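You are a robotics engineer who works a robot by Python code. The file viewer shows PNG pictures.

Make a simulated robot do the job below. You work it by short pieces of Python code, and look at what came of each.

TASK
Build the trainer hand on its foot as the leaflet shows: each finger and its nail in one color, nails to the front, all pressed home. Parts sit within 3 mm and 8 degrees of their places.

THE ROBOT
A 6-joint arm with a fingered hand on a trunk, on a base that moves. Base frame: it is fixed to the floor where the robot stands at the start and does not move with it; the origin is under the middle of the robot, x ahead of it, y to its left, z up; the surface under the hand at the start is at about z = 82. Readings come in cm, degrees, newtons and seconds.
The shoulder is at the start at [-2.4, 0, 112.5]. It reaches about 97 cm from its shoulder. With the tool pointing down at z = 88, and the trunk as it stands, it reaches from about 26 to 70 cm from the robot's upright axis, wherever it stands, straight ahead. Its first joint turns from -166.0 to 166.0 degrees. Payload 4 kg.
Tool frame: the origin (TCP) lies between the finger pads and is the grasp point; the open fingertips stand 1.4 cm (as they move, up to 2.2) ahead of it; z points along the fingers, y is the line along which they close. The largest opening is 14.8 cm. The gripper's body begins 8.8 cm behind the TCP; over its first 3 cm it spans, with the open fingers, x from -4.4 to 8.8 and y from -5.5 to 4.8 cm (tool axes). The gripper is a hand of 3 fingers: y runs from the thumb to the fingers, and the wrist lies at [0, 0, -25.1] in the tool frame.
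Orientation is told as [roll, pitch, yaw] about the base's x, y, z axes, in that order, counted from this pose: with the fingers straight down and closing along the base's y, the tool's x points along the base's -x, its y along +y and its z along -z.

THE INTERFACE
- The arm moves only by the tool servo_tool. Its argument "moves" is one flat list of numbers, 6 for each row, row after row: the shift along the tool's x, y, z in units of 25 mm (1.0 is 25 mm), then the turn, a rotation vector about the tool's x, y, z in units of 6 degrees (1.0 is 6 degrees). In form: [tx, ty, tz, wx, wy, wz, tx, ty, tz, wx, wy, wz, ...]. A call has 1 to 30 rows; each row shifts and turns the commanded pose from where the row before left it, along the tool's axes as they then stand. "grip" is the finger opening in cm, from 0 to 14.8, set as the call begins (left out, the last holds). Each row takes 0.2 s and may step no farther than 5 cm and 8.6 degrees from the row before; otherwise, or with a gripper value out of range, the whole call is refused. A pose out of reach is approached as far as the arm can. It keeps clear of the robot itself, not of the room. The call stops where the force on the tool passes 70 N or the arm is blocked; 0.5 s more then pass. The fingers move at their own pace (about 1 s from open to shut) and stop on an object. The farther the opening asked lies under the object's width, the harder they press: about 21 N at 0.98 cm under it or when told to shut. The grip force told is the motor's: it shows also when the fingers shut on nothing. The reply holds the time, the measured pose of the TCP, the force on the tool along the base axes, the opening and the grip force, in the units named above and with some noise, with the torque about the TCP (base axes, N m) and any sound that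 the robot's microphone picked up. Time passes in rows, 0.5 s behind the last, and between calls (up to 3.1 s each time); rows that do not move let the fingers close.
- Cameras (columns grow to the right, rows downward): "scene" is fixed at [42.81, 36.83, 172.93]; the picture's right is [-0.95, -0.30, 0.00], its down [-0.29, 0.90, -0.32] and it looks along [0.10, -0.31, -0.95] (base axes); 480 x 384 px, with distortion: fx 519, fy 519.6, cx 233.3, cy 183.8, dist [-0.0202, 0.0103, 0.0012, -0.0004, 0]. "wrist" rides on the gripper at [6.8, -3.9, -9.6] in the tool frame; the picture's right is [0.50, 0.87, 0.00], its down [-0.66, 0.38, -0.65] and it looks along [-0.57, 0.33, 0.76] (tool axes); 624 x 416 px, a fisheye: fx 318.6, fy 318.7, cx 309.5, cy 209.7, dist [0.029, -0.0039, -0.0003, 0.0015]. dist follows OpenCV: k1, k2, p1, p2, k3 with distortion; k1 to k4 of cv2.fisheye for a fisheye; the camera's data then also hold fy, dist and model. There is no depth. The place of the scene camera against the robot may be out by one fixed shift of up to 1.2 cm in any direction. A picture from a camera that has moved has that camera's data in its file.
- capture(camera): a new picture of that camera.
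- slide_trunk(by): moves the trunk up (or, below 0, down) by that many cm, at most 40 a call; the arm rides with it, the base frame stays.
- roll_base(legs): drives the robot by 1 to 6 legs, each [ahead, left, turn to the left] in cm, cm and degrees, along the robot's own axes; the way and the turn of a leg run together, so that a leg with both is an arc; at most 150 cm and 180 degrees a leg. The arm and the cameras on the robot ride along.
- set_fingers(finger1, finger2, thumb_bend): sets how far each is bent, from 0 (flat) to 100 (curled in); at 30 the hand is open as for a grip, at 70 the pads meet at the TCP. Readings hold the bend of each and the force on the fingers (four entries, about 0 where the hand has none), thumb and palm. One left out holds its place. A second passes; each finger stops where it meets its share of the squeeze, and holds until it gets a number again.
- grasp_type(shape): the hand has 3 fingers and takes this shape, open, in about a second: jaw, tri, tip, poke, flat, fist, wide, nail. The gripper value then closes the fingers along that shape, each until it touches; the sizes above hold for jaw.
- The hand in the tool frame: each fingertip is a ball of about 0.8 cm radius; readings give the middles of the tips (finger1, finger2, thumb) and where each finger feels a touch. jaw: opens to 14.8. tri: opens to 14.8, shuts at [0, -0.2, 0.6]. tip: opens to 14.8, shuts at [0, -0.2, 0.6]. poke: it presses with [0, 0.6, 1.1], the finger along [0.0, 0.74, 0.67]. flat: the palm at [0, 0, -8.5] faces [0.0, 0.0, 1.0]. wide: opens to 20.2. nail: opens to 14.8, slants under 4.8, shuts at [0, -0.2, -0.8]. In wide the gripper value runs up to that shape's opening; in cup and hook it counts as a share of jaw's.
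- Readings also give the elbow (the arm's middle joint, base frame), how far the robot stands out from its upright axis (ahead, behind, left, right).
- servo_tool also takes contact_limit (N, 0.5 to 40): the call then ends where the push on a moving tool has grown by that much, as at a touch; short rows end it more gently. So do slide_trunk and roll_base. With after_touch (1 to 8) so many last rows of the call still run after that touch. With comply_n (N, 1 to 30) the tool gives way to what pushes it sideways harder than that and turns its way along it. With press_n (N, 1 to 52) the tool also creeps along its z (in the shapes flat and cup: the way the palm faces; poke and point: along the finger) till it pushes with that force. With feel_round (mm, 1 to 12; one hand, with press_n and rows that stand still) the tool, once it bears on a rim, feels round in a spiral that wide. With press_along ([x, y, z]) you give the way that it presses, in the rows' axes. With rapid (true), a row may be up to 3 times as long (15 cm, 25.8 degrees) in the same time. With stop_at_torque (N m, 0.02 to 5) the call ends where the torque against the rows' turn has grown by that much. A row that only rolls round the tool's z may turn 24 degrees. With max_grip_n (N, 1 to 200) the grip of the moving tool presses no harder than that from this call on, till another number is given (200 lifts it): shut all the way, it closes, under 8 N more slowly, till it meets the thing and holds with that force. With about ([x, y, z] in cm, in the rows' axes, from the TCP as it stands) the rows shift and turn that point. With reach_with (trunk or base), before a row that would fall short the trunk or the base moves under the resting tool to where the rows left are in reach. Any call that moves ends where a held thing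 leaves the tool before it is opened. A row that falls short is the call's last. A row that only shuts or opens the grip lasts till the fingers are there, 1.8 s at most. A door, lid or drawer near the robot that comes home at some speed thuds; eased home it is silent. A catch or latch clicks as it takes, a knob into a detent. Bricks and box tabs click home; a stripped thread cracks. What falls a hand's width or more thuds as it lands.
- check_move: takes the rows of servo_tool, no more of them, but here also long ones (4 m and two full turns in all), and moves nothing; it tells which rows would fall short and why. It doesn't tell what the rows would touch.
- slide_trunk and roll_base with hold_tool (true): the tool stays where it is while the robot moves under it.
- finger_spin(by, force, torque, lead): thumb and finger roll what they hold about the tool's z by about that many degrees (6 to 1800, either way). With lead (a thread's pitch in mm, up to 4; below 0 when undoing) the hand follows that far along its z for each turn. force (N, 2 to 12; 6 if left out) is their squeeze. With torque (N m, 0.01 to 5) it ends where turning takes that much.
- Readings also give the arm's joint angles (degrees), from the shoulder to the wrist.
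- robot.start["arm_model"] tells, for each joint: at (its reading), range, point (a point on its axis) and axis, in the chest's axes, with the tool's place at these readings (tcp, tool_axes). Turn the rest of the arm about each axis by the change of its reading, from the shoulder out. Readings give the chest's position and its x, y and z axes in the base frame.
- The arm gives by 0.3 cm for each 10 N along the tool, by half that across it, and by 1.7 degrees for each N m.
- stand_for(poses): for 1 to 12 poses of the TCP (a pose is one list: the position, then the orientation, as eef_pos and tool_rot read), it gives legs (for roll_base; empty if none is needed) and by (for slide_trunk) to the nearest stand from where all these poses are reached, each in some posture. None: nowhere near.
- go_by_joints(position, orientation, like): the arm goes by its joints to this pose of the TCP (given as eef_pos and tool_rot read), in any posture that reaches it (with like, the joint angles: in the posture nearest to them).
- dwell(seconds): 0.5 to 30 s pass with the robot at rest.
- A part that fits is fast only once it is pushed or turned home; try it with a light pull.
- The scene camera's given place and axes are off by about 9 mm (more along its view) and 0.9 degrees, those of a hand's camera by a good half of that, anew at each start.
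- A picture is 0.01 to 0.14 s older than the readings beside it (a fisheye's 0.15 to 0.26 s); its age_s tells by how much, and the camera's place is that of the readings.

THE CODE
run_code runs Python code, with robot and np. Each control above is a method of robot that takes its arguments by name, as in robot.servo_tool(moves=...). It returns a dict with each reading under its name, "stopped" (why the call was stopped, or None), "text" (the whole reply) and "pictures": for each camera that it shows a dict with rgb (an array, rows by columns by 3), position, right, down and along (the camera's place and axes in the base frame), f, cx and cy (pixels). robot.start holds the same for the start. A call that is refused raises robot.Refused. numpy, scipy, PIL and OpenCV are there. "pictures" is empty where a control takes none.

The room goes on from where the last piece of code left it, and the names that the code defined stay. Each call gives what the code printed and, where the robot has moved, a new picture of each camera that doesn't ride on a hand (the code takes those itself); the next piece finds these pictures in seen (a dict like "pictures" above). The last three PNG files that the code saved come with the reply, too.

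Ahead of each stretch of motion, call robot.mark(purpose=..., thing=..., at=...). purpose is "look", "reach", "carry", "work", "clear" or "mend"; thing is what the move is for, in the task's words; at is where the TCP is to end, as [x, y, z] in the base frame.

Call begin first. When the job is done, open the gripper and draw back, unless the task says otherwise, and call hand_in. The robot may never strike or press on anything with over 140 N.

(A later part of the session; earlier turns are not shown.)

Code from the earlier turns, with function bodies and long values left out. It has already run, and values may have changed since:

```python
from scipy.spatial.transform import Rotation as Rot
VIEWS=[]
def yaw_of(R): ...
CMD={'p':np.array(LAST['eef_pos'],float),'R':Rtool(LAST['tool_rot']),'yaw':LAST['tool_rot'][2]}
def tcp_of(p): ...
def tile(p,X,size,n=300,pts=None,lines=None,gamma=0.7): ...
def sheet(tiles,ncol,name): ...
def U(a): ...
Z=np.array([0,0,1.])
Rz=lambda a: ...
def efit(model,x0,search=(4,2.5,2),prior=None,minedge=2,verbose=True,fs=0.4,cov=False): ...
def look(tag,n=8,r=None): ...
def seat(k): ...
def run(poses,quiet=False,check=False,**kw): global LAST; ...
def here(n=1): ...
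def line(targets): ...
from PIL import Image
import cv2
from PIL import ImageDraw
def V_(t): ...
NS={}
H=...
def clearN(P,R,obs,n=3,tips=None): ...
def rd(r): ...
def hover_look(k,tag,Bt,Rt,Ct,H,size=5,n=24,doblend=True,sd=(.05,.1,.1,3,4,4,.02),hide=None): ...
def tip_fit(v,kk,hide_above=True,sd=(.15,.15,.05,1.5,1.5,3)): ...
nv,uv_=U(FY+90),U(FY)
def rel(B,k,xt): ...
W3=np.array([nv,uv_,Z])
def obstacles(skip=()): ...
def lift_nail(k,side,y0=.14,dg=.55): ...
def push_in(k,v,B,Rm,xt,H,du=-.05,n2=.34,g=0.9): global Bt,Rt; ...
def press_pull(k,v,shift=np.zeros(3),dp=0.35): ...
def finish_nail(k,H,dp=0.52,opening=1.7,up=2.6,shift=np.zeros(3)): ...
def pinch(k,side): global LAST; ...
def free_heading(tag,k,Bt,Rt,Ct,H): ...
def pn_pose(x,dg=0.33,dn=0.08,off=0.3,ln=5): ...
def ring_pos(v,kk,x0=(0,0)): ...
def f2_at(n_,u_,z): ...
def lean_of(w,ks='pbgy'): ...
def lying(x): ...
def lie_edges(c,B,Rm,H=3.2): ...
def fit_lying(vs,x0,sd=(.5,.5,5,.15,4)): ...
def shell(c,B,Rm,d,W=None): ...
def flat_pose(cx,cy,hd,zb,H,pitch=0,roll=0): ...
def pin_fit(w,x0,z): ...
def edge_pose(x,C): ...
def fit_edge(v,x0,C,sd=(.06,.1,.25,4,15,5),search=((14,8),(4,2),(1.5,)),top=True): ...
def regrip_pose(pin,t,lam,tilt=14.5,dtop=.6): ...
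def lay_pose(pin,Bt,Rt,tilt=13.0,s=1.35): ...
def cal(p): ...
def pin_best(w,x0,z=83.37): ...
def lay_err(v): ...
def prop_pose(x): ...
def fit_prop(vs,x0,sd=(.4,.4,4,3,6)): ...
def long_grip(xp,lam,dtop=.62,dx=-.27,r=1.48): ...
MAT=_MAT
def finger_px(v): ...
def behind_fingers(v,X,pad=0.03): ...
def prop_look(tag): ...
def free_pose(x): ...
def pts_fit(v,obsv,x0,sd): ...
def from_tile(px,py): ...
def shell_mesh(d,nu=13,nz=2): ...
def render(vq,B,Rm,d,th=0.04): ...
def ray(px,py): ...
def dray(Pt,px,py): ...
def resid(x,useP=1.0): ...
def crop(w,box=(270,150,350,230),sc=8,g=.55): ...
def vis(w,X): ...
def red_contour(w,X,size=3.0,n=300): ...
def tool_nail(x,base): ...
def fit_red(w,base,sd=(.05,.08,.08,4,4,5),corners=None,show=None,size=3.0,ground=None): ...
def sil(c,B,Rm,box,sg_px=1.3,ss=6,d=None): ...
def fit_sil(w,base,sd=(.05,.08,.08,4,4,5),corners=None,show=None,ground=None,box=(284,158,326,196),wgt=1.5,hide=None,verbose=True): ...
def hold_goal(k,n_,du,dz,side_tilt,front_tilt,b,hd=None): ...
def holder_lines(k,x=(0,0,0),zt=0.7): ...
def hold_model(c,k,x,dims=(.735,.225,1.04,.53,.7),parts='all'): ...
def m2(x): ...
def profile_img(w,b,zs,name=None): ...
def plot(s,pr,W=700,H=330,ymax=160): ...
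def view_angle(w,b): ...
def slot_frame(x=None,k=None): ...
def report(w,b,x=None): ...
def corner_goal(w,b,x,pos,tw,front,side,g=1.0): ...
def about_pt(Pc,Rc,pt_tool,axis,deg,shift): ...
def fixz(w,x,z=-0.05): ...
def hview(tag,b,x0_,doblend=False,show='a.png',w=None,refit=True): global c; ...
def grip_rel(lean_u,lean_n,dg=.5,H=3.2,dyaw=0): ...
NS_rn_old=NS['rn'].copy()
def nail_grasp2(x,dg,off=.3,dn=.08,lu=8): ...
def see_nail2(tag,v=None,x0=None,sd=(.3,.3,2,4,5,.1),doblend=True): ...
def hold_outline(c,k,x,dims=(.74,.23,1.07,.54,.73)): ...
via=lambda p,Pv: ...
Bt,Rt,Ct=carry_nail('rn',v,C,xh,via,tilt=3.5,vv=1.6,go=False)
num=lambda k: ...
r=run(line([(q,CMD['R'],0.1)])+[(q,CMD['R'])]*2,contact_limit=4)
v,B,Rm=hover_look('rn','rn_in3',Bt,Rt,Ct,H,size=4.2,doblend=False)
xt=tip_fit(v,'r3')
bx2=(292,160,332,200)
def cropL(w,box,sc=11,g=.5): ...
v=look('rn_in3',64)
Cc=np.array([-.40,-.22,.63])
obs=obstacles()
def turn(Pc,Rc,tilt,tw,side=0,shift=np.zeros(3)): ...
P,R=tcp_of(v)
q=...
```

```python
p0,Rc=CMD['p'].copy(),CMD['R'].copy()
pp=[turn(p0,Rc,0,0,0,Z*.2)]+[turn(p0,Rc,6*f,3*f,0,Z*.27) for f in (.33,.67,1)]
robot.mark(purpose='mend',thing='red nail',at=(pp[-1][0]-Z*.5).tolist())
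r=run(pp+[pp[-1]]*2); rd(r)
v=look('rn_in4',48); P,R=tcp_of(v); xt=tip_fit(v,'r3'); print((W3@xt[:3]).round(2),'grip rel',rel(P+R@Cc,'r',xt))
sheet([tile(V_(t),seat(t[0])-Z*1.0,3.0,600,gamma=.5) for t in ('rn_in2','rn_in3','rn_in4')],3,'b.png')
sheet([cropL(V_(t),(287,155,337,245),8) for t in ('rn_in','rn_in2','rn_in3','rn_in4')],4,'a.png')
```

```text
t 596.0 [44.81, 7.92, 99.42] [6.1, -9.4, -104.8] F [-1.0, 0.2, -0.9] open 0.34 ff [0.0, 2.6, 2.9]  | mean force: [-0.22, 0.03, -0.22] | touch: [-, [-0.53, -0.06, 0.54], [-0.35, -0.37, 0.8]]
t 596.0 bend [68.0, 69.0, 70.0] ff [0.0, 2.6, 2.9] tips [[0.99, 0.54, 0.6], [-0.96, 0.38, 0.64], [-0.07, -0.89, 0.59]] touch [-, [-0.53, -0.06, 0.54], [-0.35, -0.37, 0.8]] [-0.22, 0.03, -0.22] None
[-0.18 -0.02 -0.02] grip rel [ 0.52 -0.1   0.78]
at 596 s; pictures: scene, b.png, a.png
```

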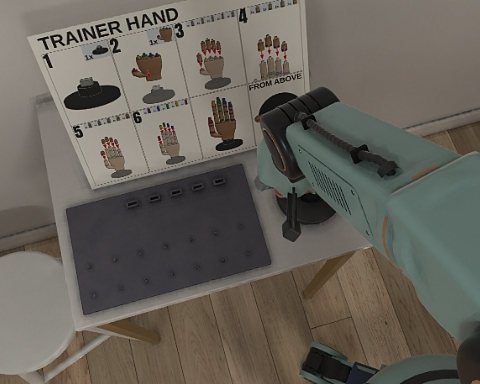

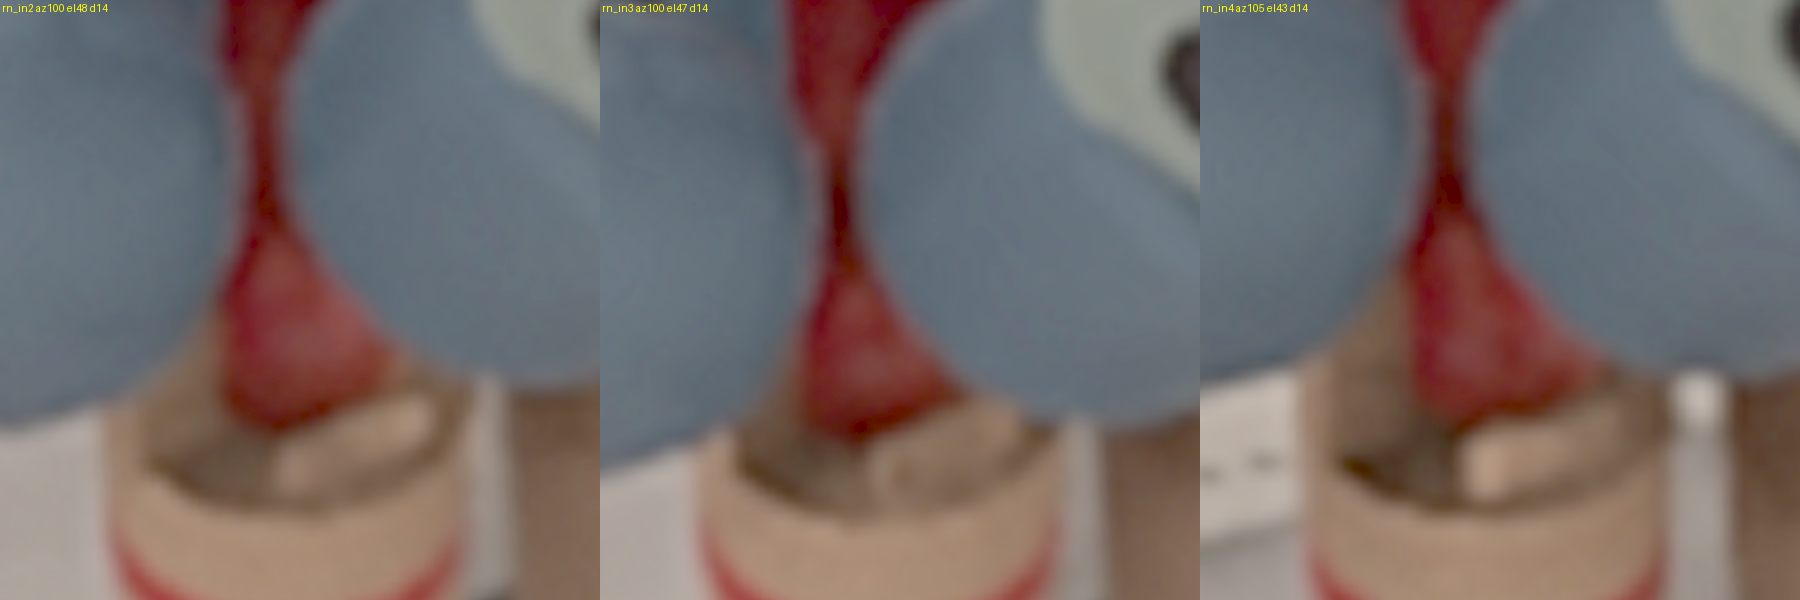

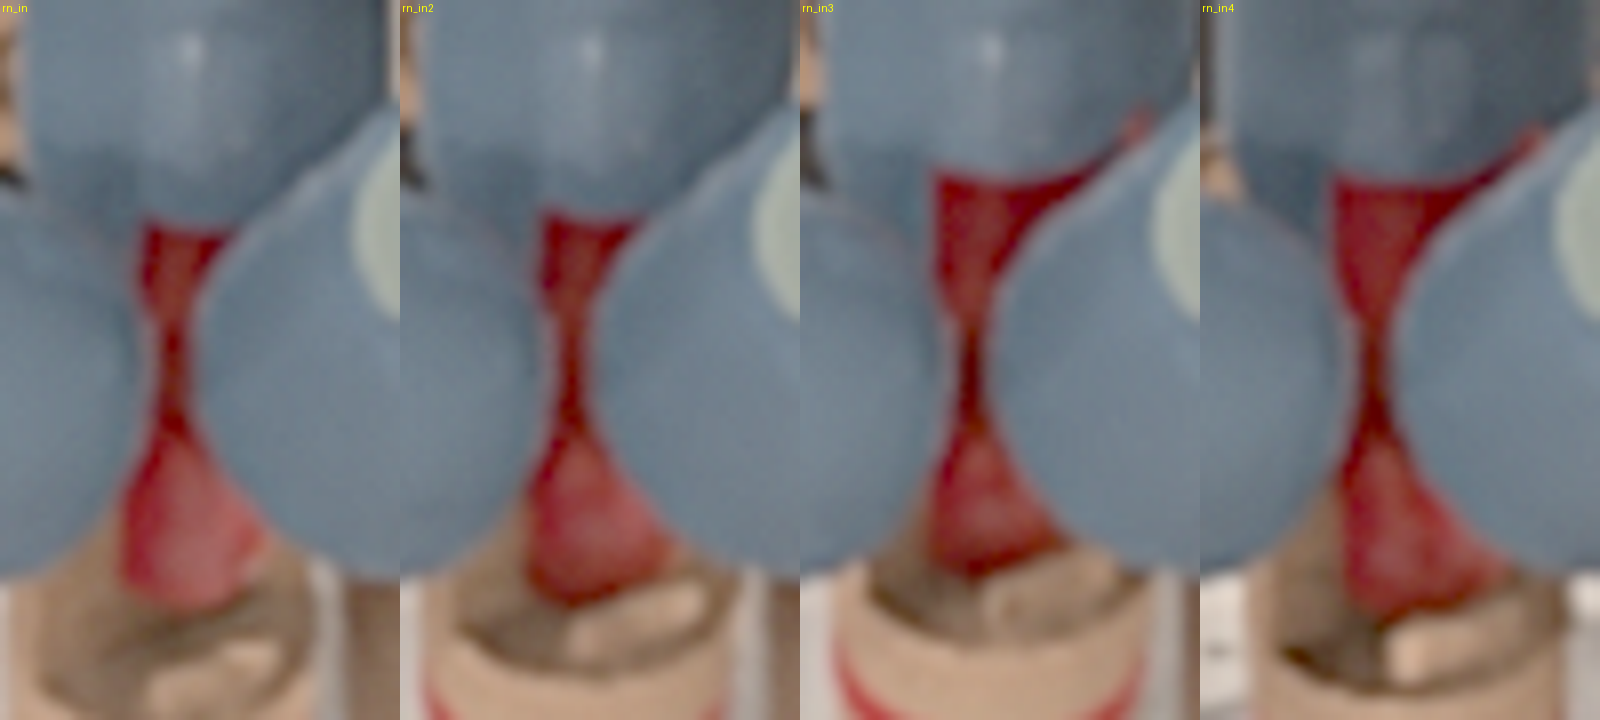

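```python
q=CMD['p']-Z*.45
robot.mark(purpose='work',thing='red nail',at=q.tolist())
r=run(line([(q,CMD['R'],0.1)])+[(q,CMD['R'])]*2,contact_limit=4.2); print(r.get('heard')); rd(r)
v=look('rn_in5',48); P,R=tcp_of(v); xt=tip_fit(v,'r3'); print((W3@xt[:3]).round(2),'grip rel',rel(P+R@Cc,'r',xt))
sheet([tile(V_(t),seat(t[0])-Z*.3,4.4,600,gamma=.5) for t in ('rn_in3','rn_in4','rn_in5')],3,'b.png')
sheet([cropL(V_(t),(287,155,337,245),8) for t in ('rn_in2','rn_in3','rn_in4','rn_in5')],4,'a.png')
```

```text
t 597.6 [44.83, 7.83, 98.99] [6.2, -9.5, -104.8] F [-1.1, 0.0, 3.5] open 0.31 ff [0.0, 3.1, 3.3]  | mean force: [-0.57, 0.16, 3.57] | touch: [-, [-0.5, -0.06, 0.58], [-0.33, -0.36, 0.69]]
None
t 597.6 bend [68.0, 69.0, 70.0] ff [0.0, 3.1, 3.3] tips [[0.99, 0.54, 0.6], [-0.96, 0.38, 0.64], [-0.04, -0.91, 0.63]] touch [-, [-0.5, -0.06, 0.58], [-0.33, -0.36, 0.69]] [-0.57, 0.16, 3.57] None
[-0.15 -0.04 -0.03] grip rel [ 0.46 -0.19  0.39]
at 598 s; pictures: scene, b.png, a.png
```

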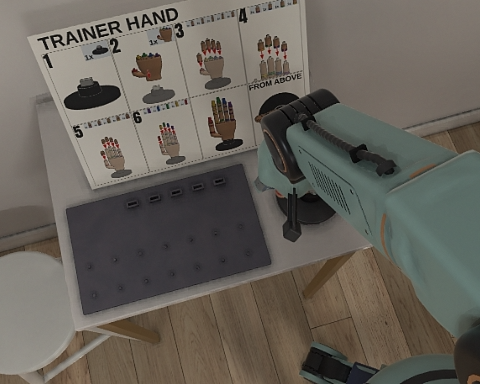

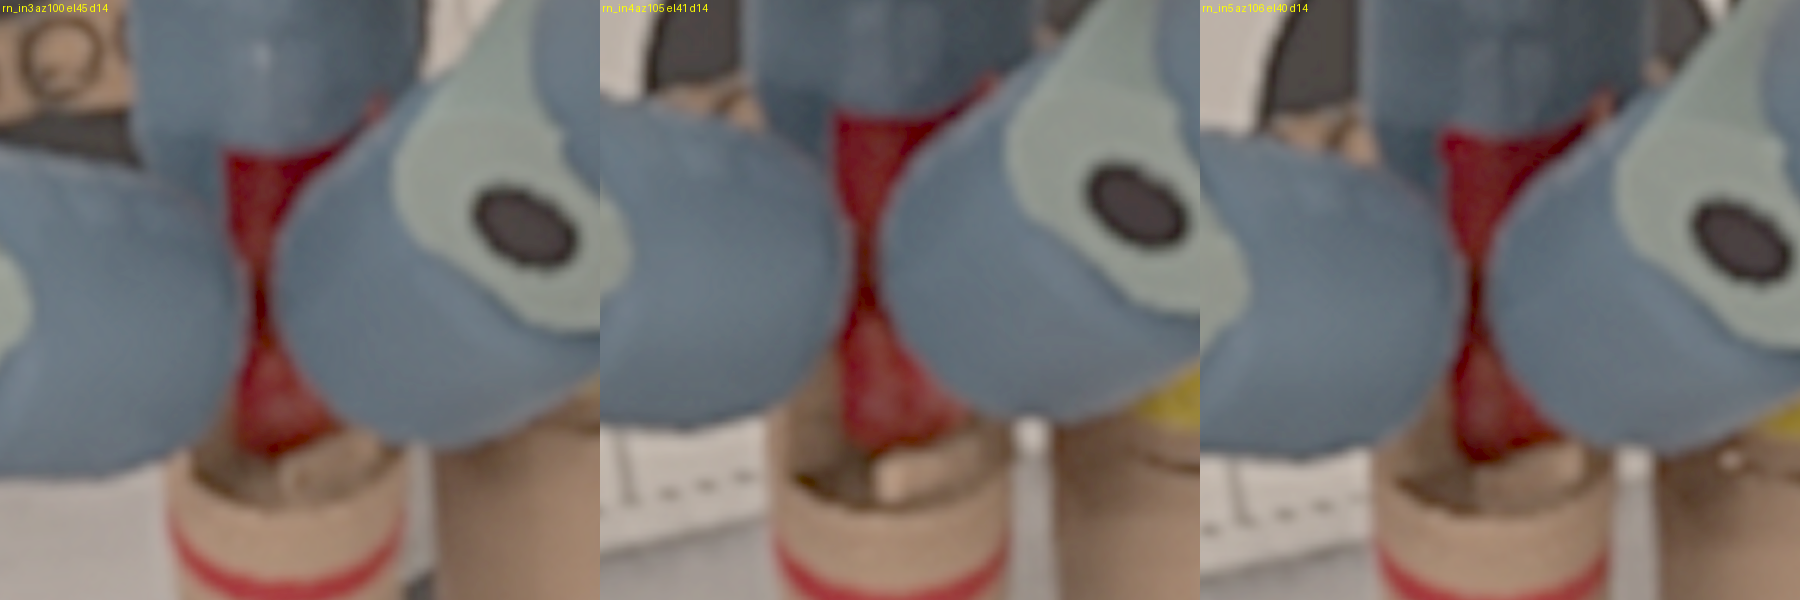

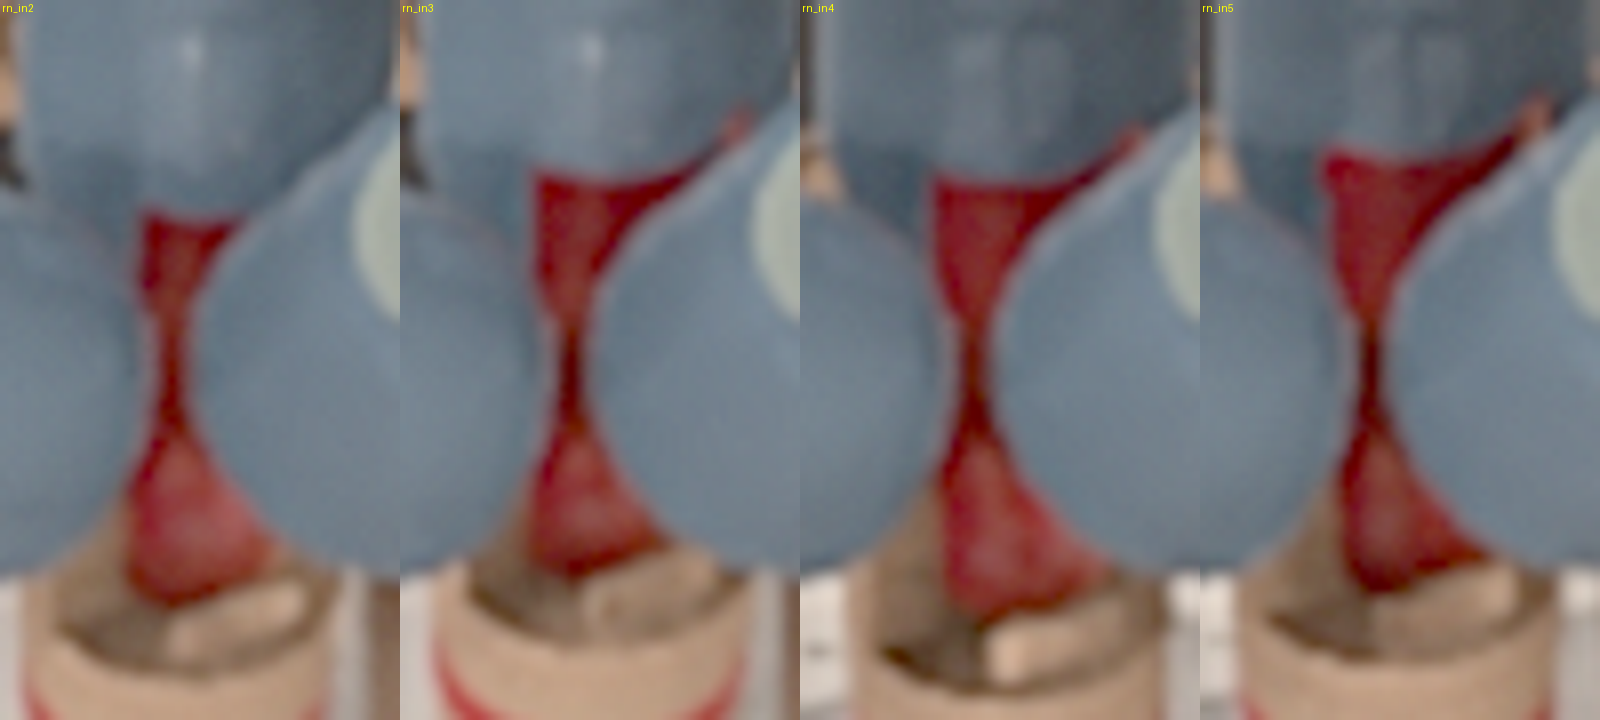

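```python
old=lambda t:[w for w in VIEWS if w['tag']==t][0]
print([(w['tag'],w['read']['clock']) for w in VIEWS if w['tag'][:2]=='rn' and w['read']['clock']<520])
bx3=(275,160,335,240)
sheet([cropL(w,bx3,7) for w in (old('rn_pre'),old('rn_at'),old('rn_lift'),V_('gn_lift'),V_('rn2_pre'),V_('rn2_at'),V_('rn_lift'),V_('yn_lift'))],4,'a.png')
```

```text
[('rn_pre', 390.4), ('rn_at', 391.8), ('rn_grip', 393.6), ('rn_lift', 395.3), ('rn_lift2', 395.3), ('rn_hover', 396.3), ('rn_drop', 396.3), ('rn_open', 517.8)]
at 598 s; pictures: a.png
```

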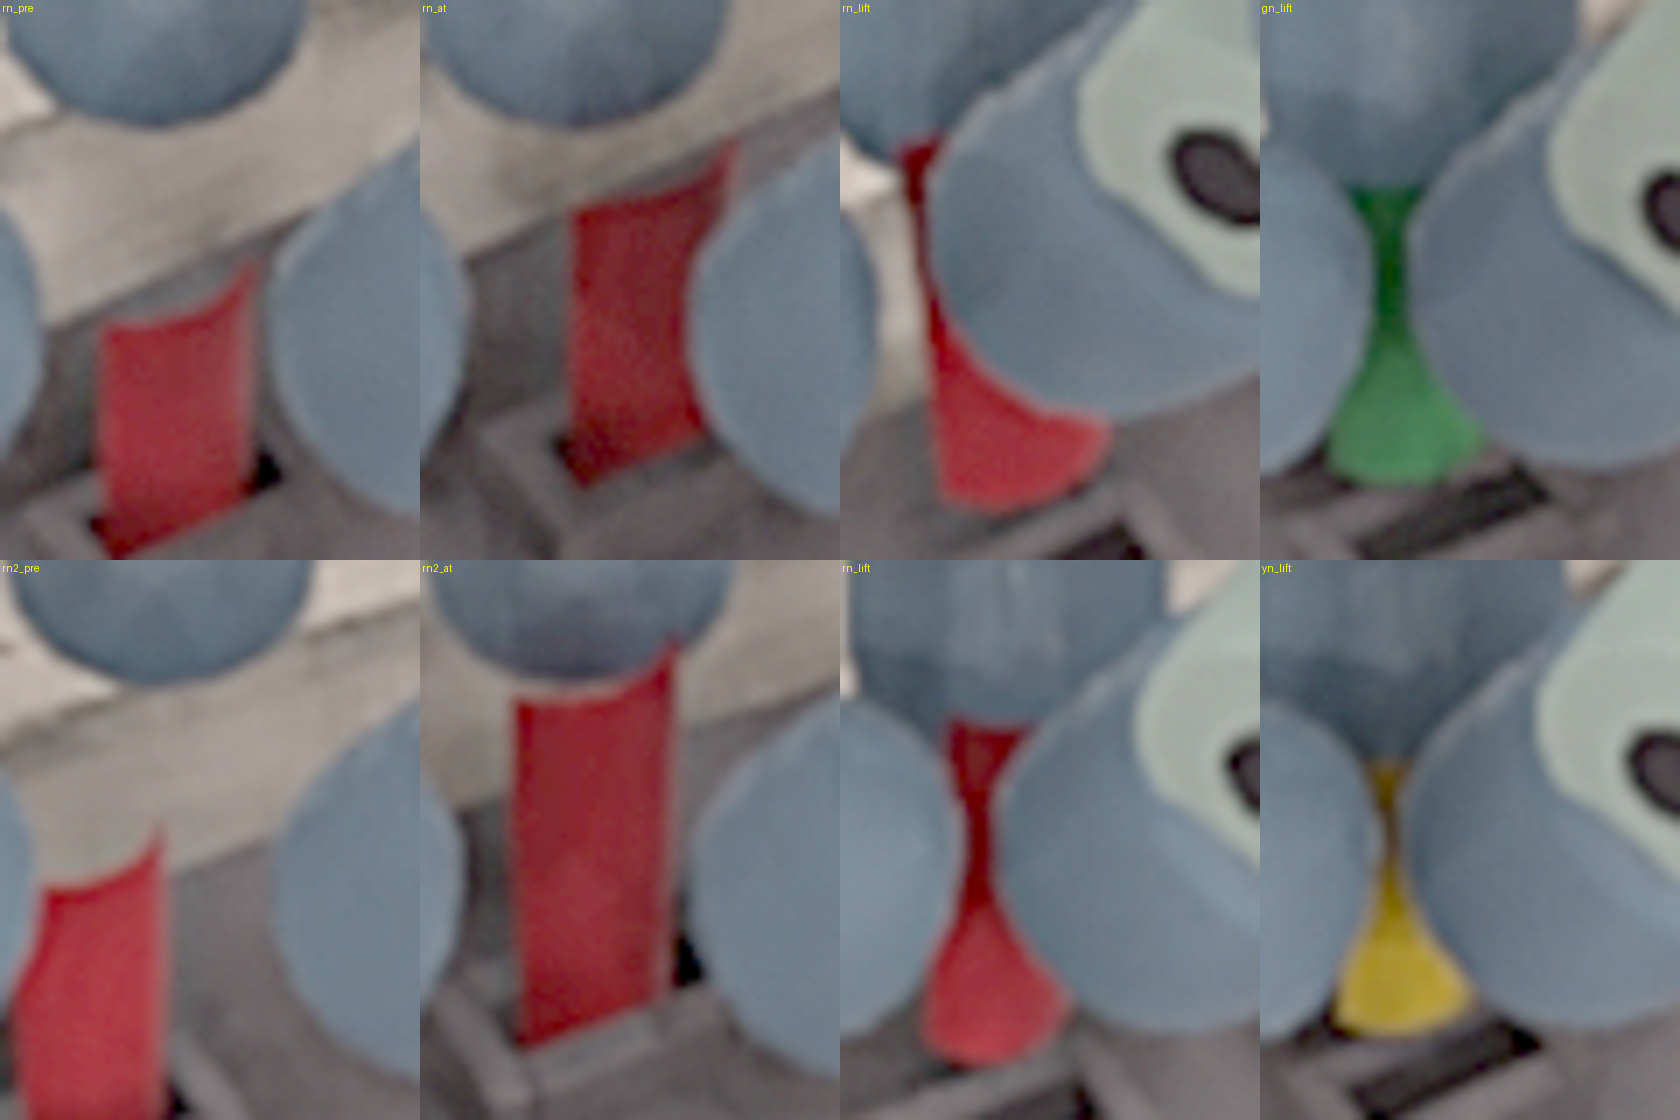

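```python
T_=[]
ytop=seat('y')+nv*.4+Z*1.0
for t in ('rn_hover','rn_in','rn_in3','rn_in5'): T_.append(tile(V_(t),ytop,3.0,450,gamma=.55))
for w,X in ((old('rn_pre'),np.r_[NS_rn_old[:2],MAT+2.7]),(old('rn_at'),np.r_[NS_rn_old[:2],MAT+2.7]),(V_('rn2_pre'),np.array([66.43,12.79,MAT+2.7])),(V_('rn2_at'),np.array([66.43,12.79,MAT+2.7]))): T_.append(tile(w,X,3.0,450,gamma=.55))
sheet(T_,4,'a.png')
def top_fit(w,x0,col):
    c=cal(w); y=np.linspace(-.45,.45,19)*1.2
    def mod(x):
        Rm=Rz(x[3])@Rot.from_euler('y',x0[5],degrees=True).as_matrix(); B=np.r_[x[:2],x0[2]]; Tf=lambda L:np.asarray(L,float)@Rm.T+B; q=(y/.6)**2
        return [(c,Tf(np.c_[-.27*q,y,-x[2]*q]),Tf([-.1,0,-1]),col,1.5)]+[(c,Tf(np.linspace([-.27*(yy/.6)**2,yy,-1.2],[-.27*(yy/.6)**2,yy,-.3],10)),Tf([-.1,0,-1]),col,1.0) for yy in (-.6,.56)]
    xi=np.array([x0[0],x0[1],.05,x0[3]]); x=xi.copy()
    for sr in ((6,4),(2.5,1.5)):
        W=[it[4]*(~behind_fingers(w,it[1],.1)) for it in mod(x)]
        x=efit(lambda x:[it[:4]+(k_,) for it,k_ in zip(mod(x),W)],x,search=sr,prior=lambda x:(x-xi)/np.array([.5,.5,1,2])*.6,minedge=1.2,verbose=False)
    return x
for nm,w,x0 in [('old '+t,old(t),np.r_[NS_rn_old[:2],MAT+3.2,122,0,0]) for t in ('rn_pre','rn_at')]+[(t,V_(t),np.array([66.48,12.72,MAT+3.2,123,0,-7.5])) for t in ('rn2_pre','rn2_at')]+[(t,V_(t),np.r_[NS[t[:2]][:2],MAT+NS[t[:2]][7],123,0,0]) for t in ('gn_pre','gn_at','yn_pre','yn_at','bn_pre','bn_at','pn_pre','pn_at')]:
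    print(nm,'corners lower than the middle by %.3f'%top_fit(w,x0,w['tag'][0])[2])
```

```text
old rn_pre corners lower than the middle by 0.112
old rn_at corners lower than the middle by 0.139
rn2_pre corners lower than the middle by 0.094
rn2_at corners lower than the middle by 0.050
gn_pre corners lower than the middle by 0.066
gn_at corners lower than the middle by 0.077
yn_pre corners lower than the middle by 0.109
yn_at corners lower than the middle by 0.077
bn_pre corners lower than the middle by 0.038
bn_at corners lower than the middle by -0.005
pn_pre corners lower than the middle by 0.058
pn_at corners lower than the middle by -0.017
at 598 s; pictures: a.png
```

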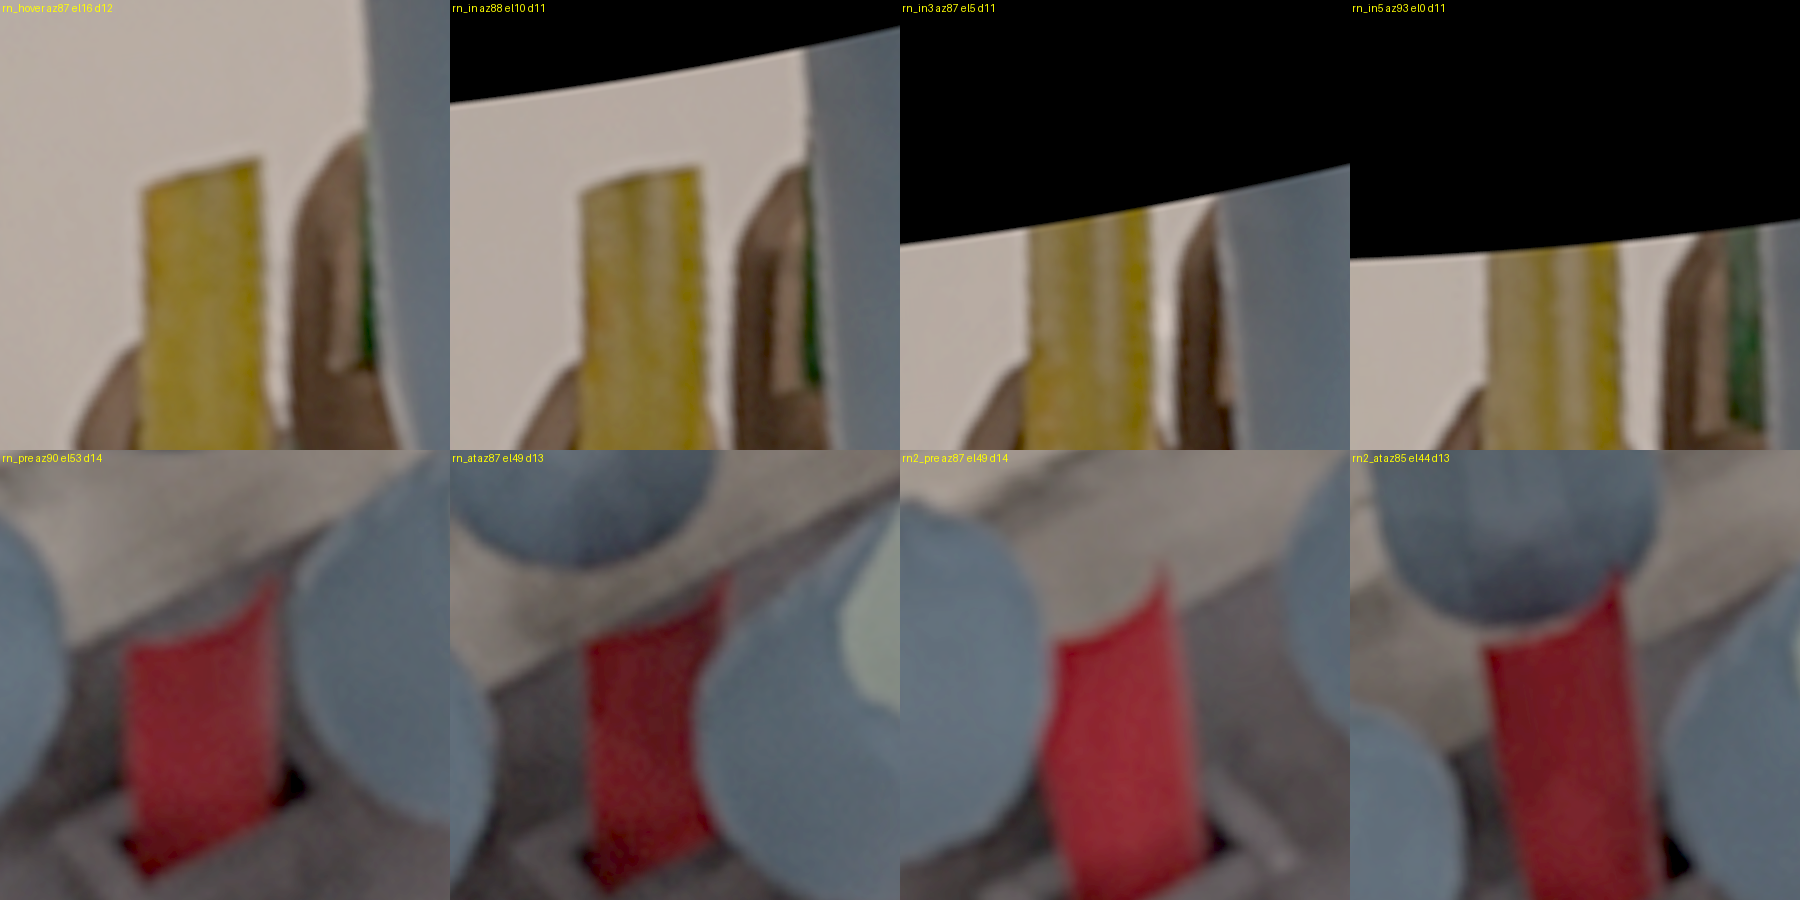

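```python
def end_sheet():
    T_=[]
    for w in (old('rn_lift'),old('rn_lift2'),V_('gn_lift'),V_('yn_lift'),V_('gn_hover'),V_('yn_hover'),V_('rn_lift'),V_('rn_hover')):
        P,R=tcp_of(w); X=P+R@np.array([-.3,-.2,2.9]); T_.append(tile(w,X,2.2,450,gamma=.55))
    sheet(T_,4,'a.png')
end_sheet()
T_=[]
for t in ('rn_drop','rn_open','rn_nailshape2','rn_onmat','rn_up2','rn_overpin2','rn_onpin','rn_laid0','rn_prop','rn_prop2','rn_prop4','rn_prop5'):
    w=V_(t); a=w['rgb'].astype(float); red=(a[...,0]>1.7*a[...,1])&(a[...,0]>1.6*a[...,2])&(a[...,0]>50)&(np.abs(a[...,1]-a[...,2])<12)
    n_,lab,st,cen=cv2.connectedComponentsWithStats(red.astype(np.uint8)); j=1+np.argmax(st[1:,4]/(1+np.hypot(*(cen[1:]-[310,200]).T)/100)); c=cal(w)
    d=ray(c,*cen[j]) if 0 else None
    us=cen[j]; xn=(us[0]-c['cx'])/c['f']; yn_=(us[1]-c['cy'])/c['fy']; th=np.hypot(xn,yn_); th0=th/(1+.029*th*th); d=c['along']*np.cos(th0)+(c['right']*xn+c['down']*yn_)/max(th,1e-6)*np.sin(th0)
    X=c['position']+d*(83.6-c['position'][2])/d[2]; T_.append(tile(w,X,4.4,450,gamma=.55))
sheet(T_,4,'b.png')
```

```text
at 598 s; pictures: a.png, b.png
```

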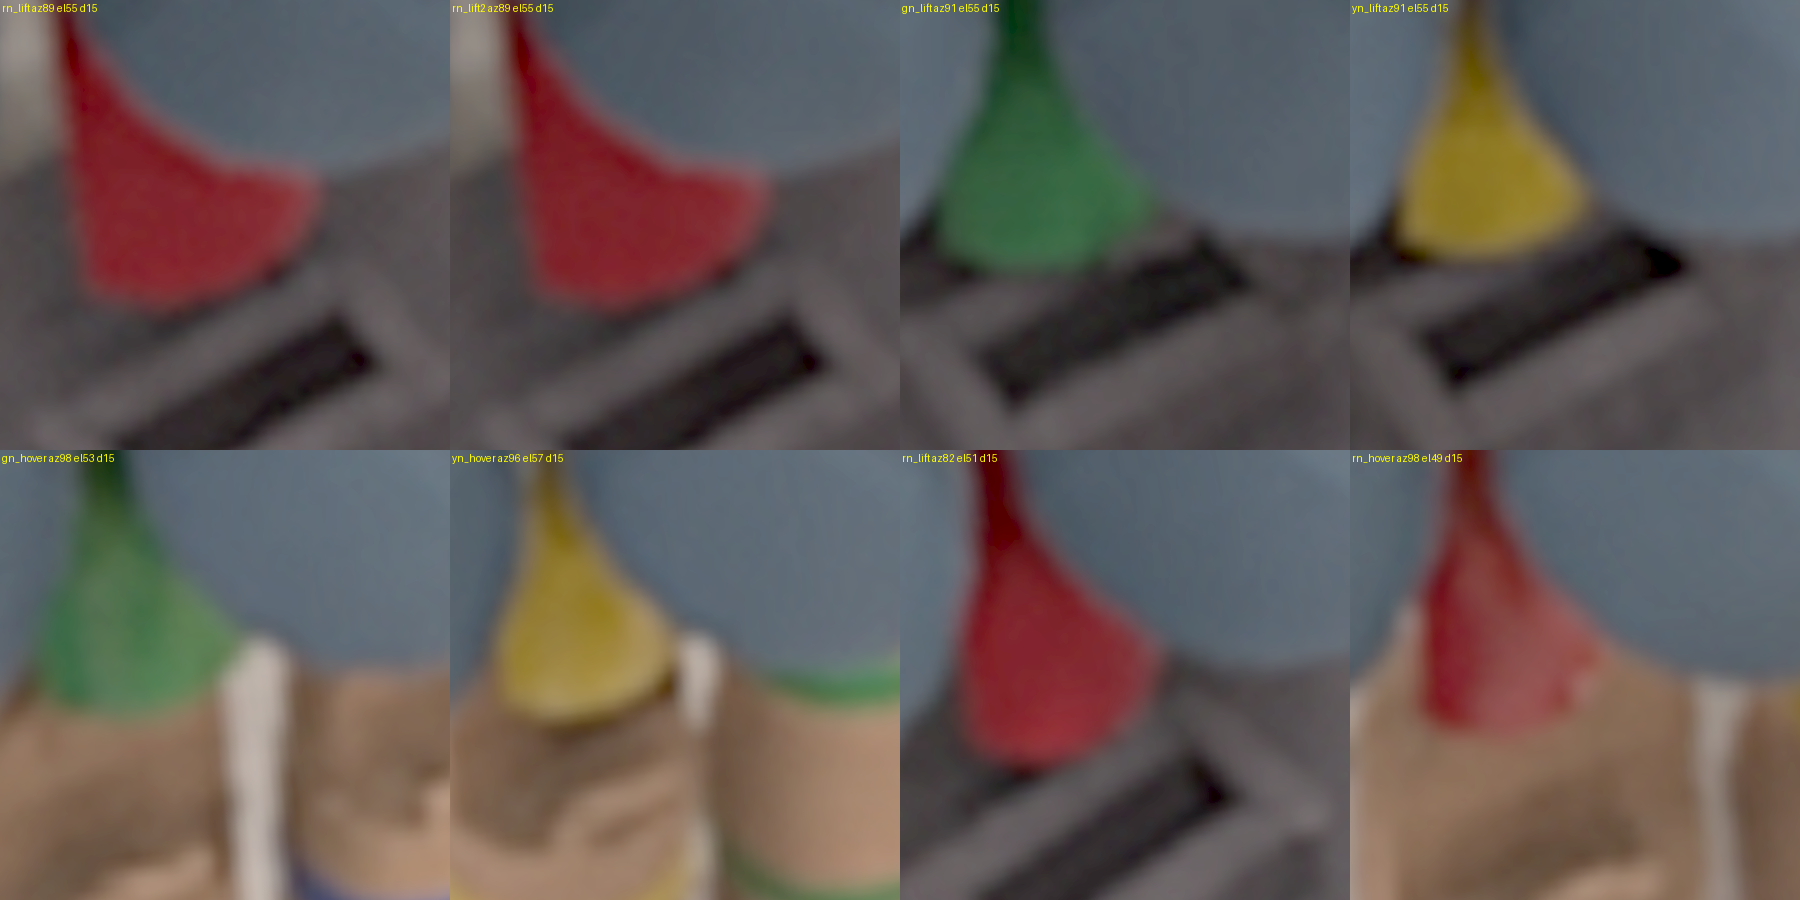

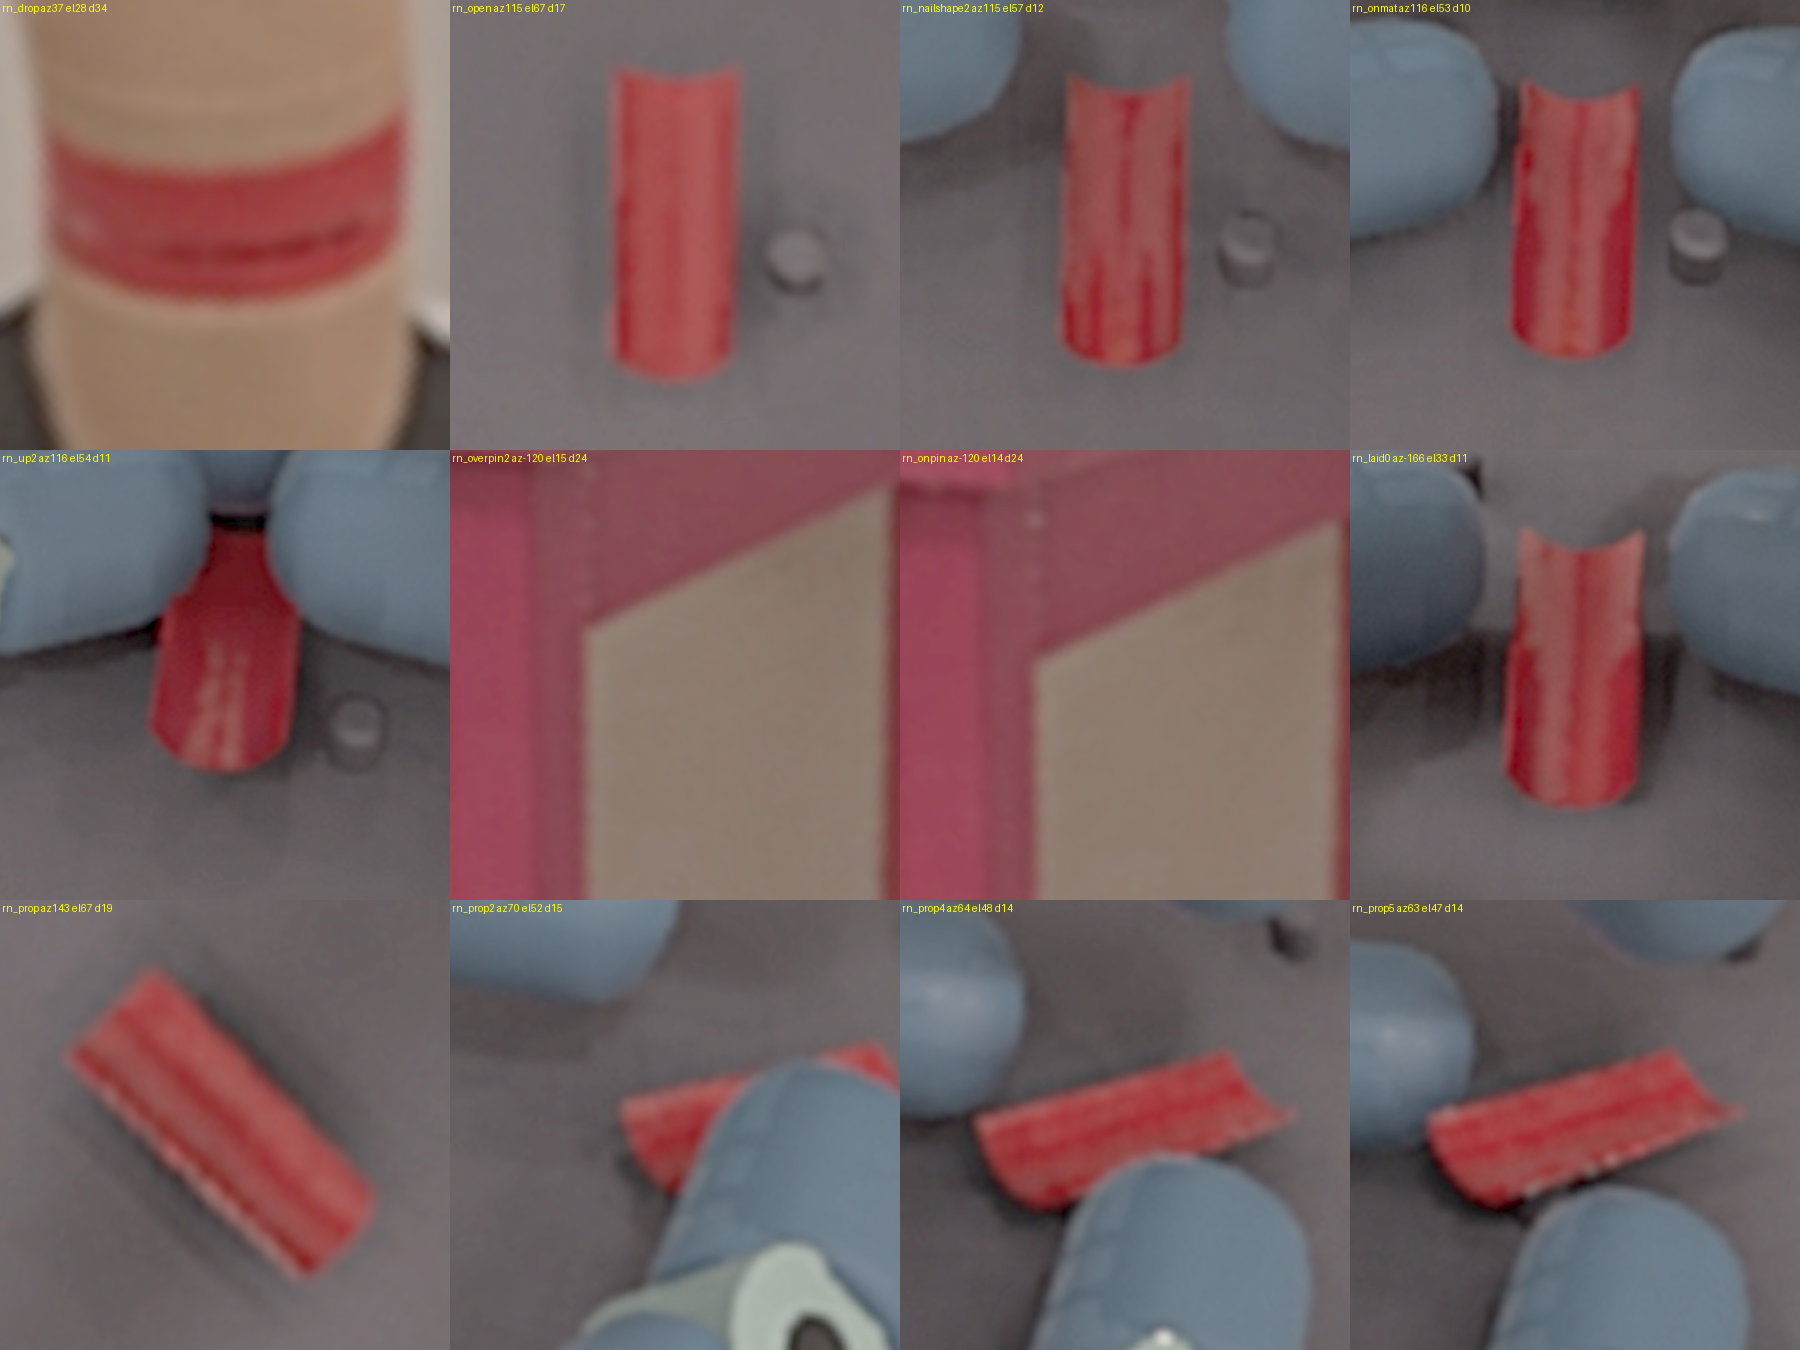

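```python
p0,Rc=CMD['p'].copy(),CMD['R'].copy()
pp=[turn(p0,Rc,0,0,0,Z*.22)]+[turn(p0,Rc,-5*f,-2*f,0,Z*(.22+.2*f)+nv*.03*f) for f in (.5,1)]
robot.mark(purpose='mend',thing='red nail',at=[68.0,14.5,85.0])
r=run(pp+[pp[-1]],quiet=True); rd(r)
LAST=r=robot.set_fingers(finger1=59); rd(r)
v=look('rn_out0',32)
sheet([tile(V_(t),seat('r')-Z*.1,4.6,700,gamma=.5) for t in ('rn_in5','rn_out0')],2,'a.png')
```

```text
t 598.5 bend [68.0, 69.0, 70.0] ff [0.0, 2.5, 2.5] tips [[0.99, 0.54, 0.6], [-0.96, 0.38, 0.64], [0.07, -1.0, 0.68]] touch [-, [-0.43, -0.03, 0.6], [-0.3, -0.41, 0.68]] None None
t 599.4 bend [66.0, 69.0, 70.0] ff [0.1, 3.4, 3.6] tips [[1.25, 0.68, 0.61], [-0.67, 0.56, 0.62], [-0.01, -0.74, 0.65]] touch [-, [-0.61, 0.06, 0.64], [-0.24, -0.15, 0.7]] [-0.28, -0.24, -0.15] None
at 599 s; pictures: scene, a.png
```

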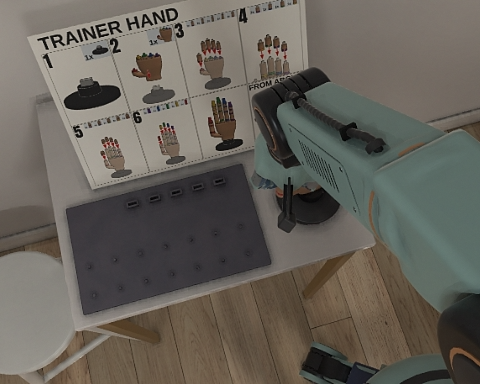

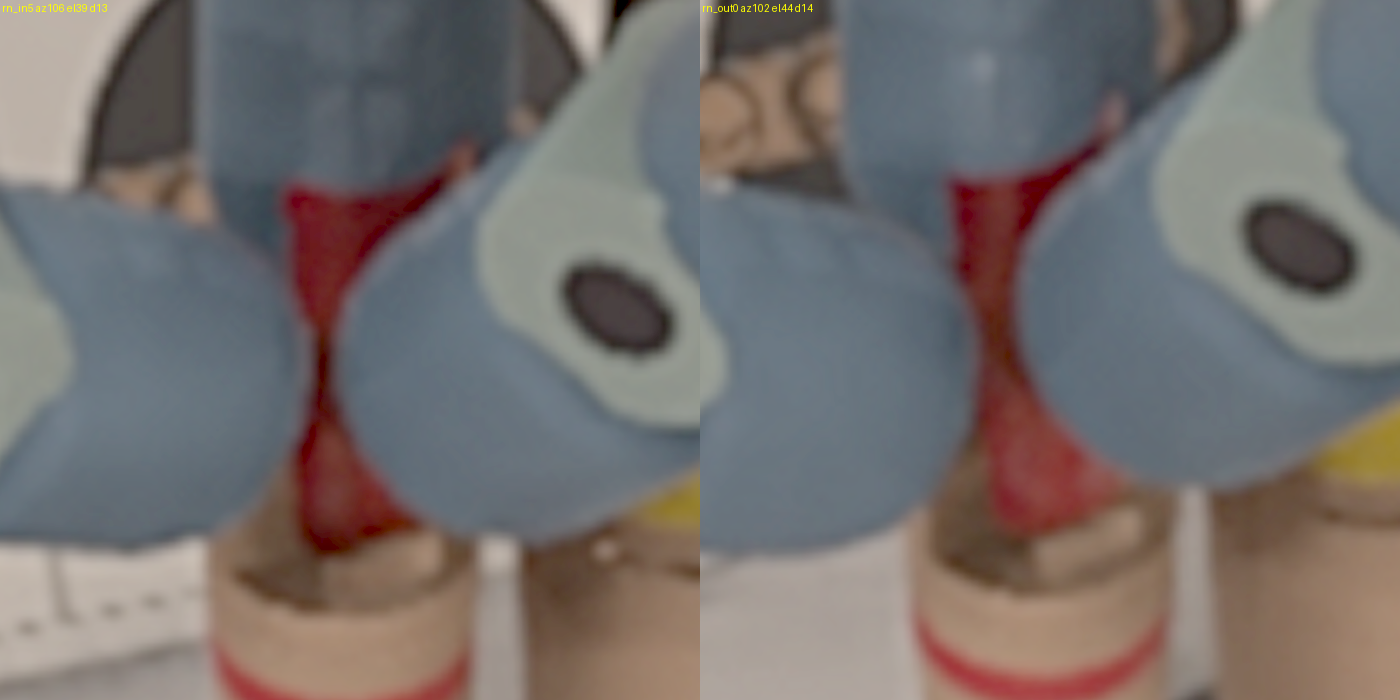

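```python
r=run(here(4),quiet=True); rd(r); print(r['grasp_force'])
v=look('rn_out1',32)
sheet([tile(V_(t),seat('r')-Z*.1,4.6,700,gamma=.5) for t in ('rn_out0','rn_out1')],2,'a.png')
```

```text
t 600.3 bend [66.0, 69.0, 70.0] ff [0.1, 3.4, 3.6] tips [[1.42, 0.79, 0.58], [-0.67, 0.56, 0.62], [-0.01, -0.74, 0.65]] touch [-, [-0.51, 0.14, 0.62], [-0.38, -0.19, 0.72]] [-0.3, -0.03, -0.22] None
4.0
at 600 s; pictures: scene, a.png
```

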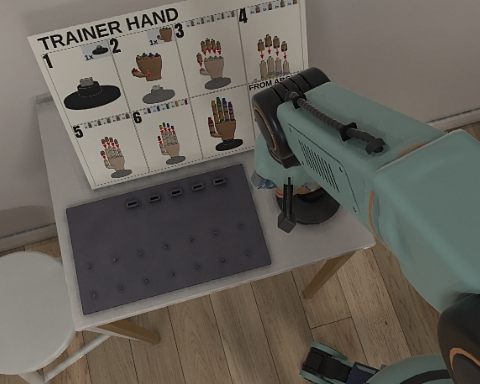

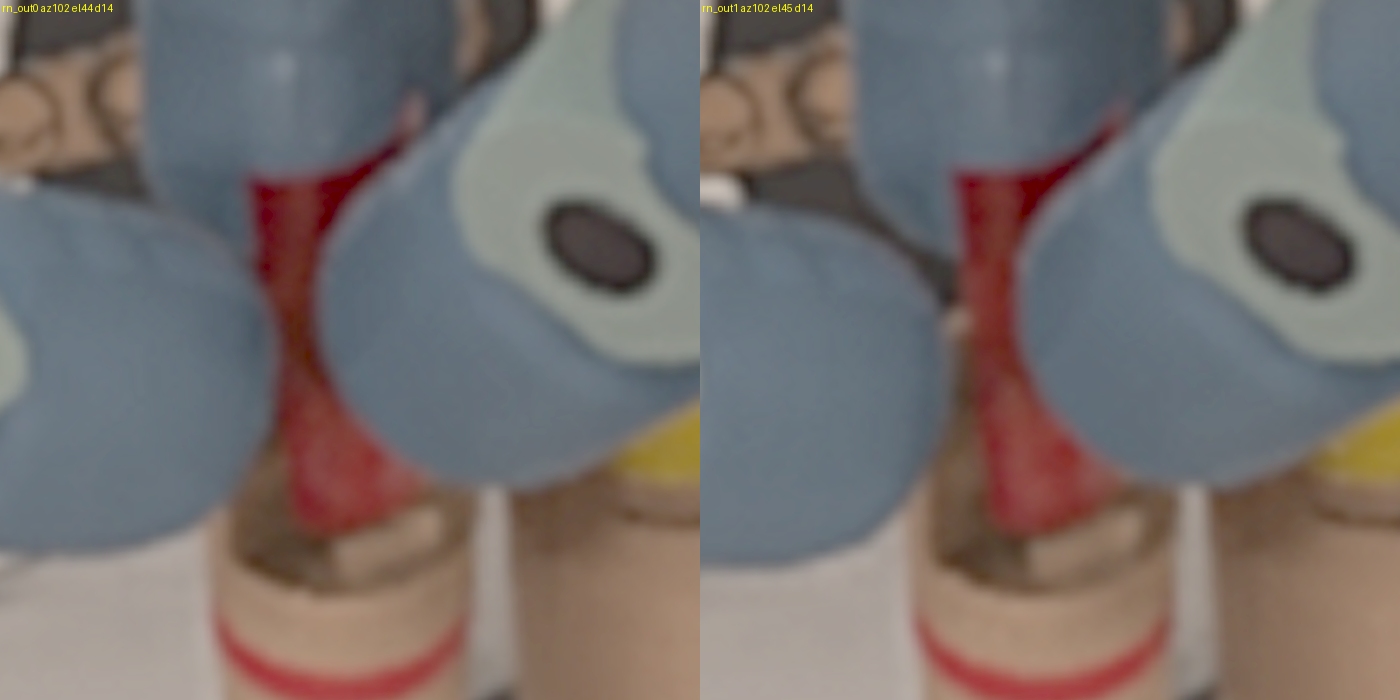

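```python
r=run(here(1),quiet=True,max_grip_n=4); rd(r)
LAST=r=robot.set_fingers(finger1=52); rd(r); print(r['text'][-300:])
v=look('rn_out2',16)
sheet([tile(V_(t),seat('r')-Z*.1,5.6,700,gamma=.5) for t in ('rn_out1','rn_out2')],2,'a.png')
```

```text
t 601.0 bend [65.0, 70.0, 69.0] ff [0.0, 1.5, 1.6] tips [[1.49, 0.93, 0.65], [-0.8, 0.42, 0.65], [-0.04, -1.1, 0.53]] touch [-, [-0.55, -0.22, 0.48], [-0.33, -0.44, 0.66]] [0.05, 0.0, -0.24] None
t 602.3 bend [63.0, 70.0, 70.0] ff [0.0, 2.3, 2.5] tips [[1.94, 1.13, 0.54], [-0.77, 0.57, 0.66], [0.0, -0.91, 0.71]] touch [-, [-0.38, -0.03, 0.46], [-0.29, -0.44, 0.75]] [-0.34, 0.13, -0.03] None
9]
elbow: [28.07, 30.96, 146.77]
trunk travel left (down, up): [-27.5, 4.2]
robot x, y, heading: [17.76, 39.42, -4.1]
stands out: [35.2, 27.8, 34.4, 34.3]
chest position: [12.14, 39.78, 112.92]
chest axes: [[0.9886, -0.0717, -0.1322], [0.0723, 0.9974, 0.0], [0.1319, -0.0095, 0.9912]]
stops so far: 1
at 602 s; pictures: scene, a.png
```

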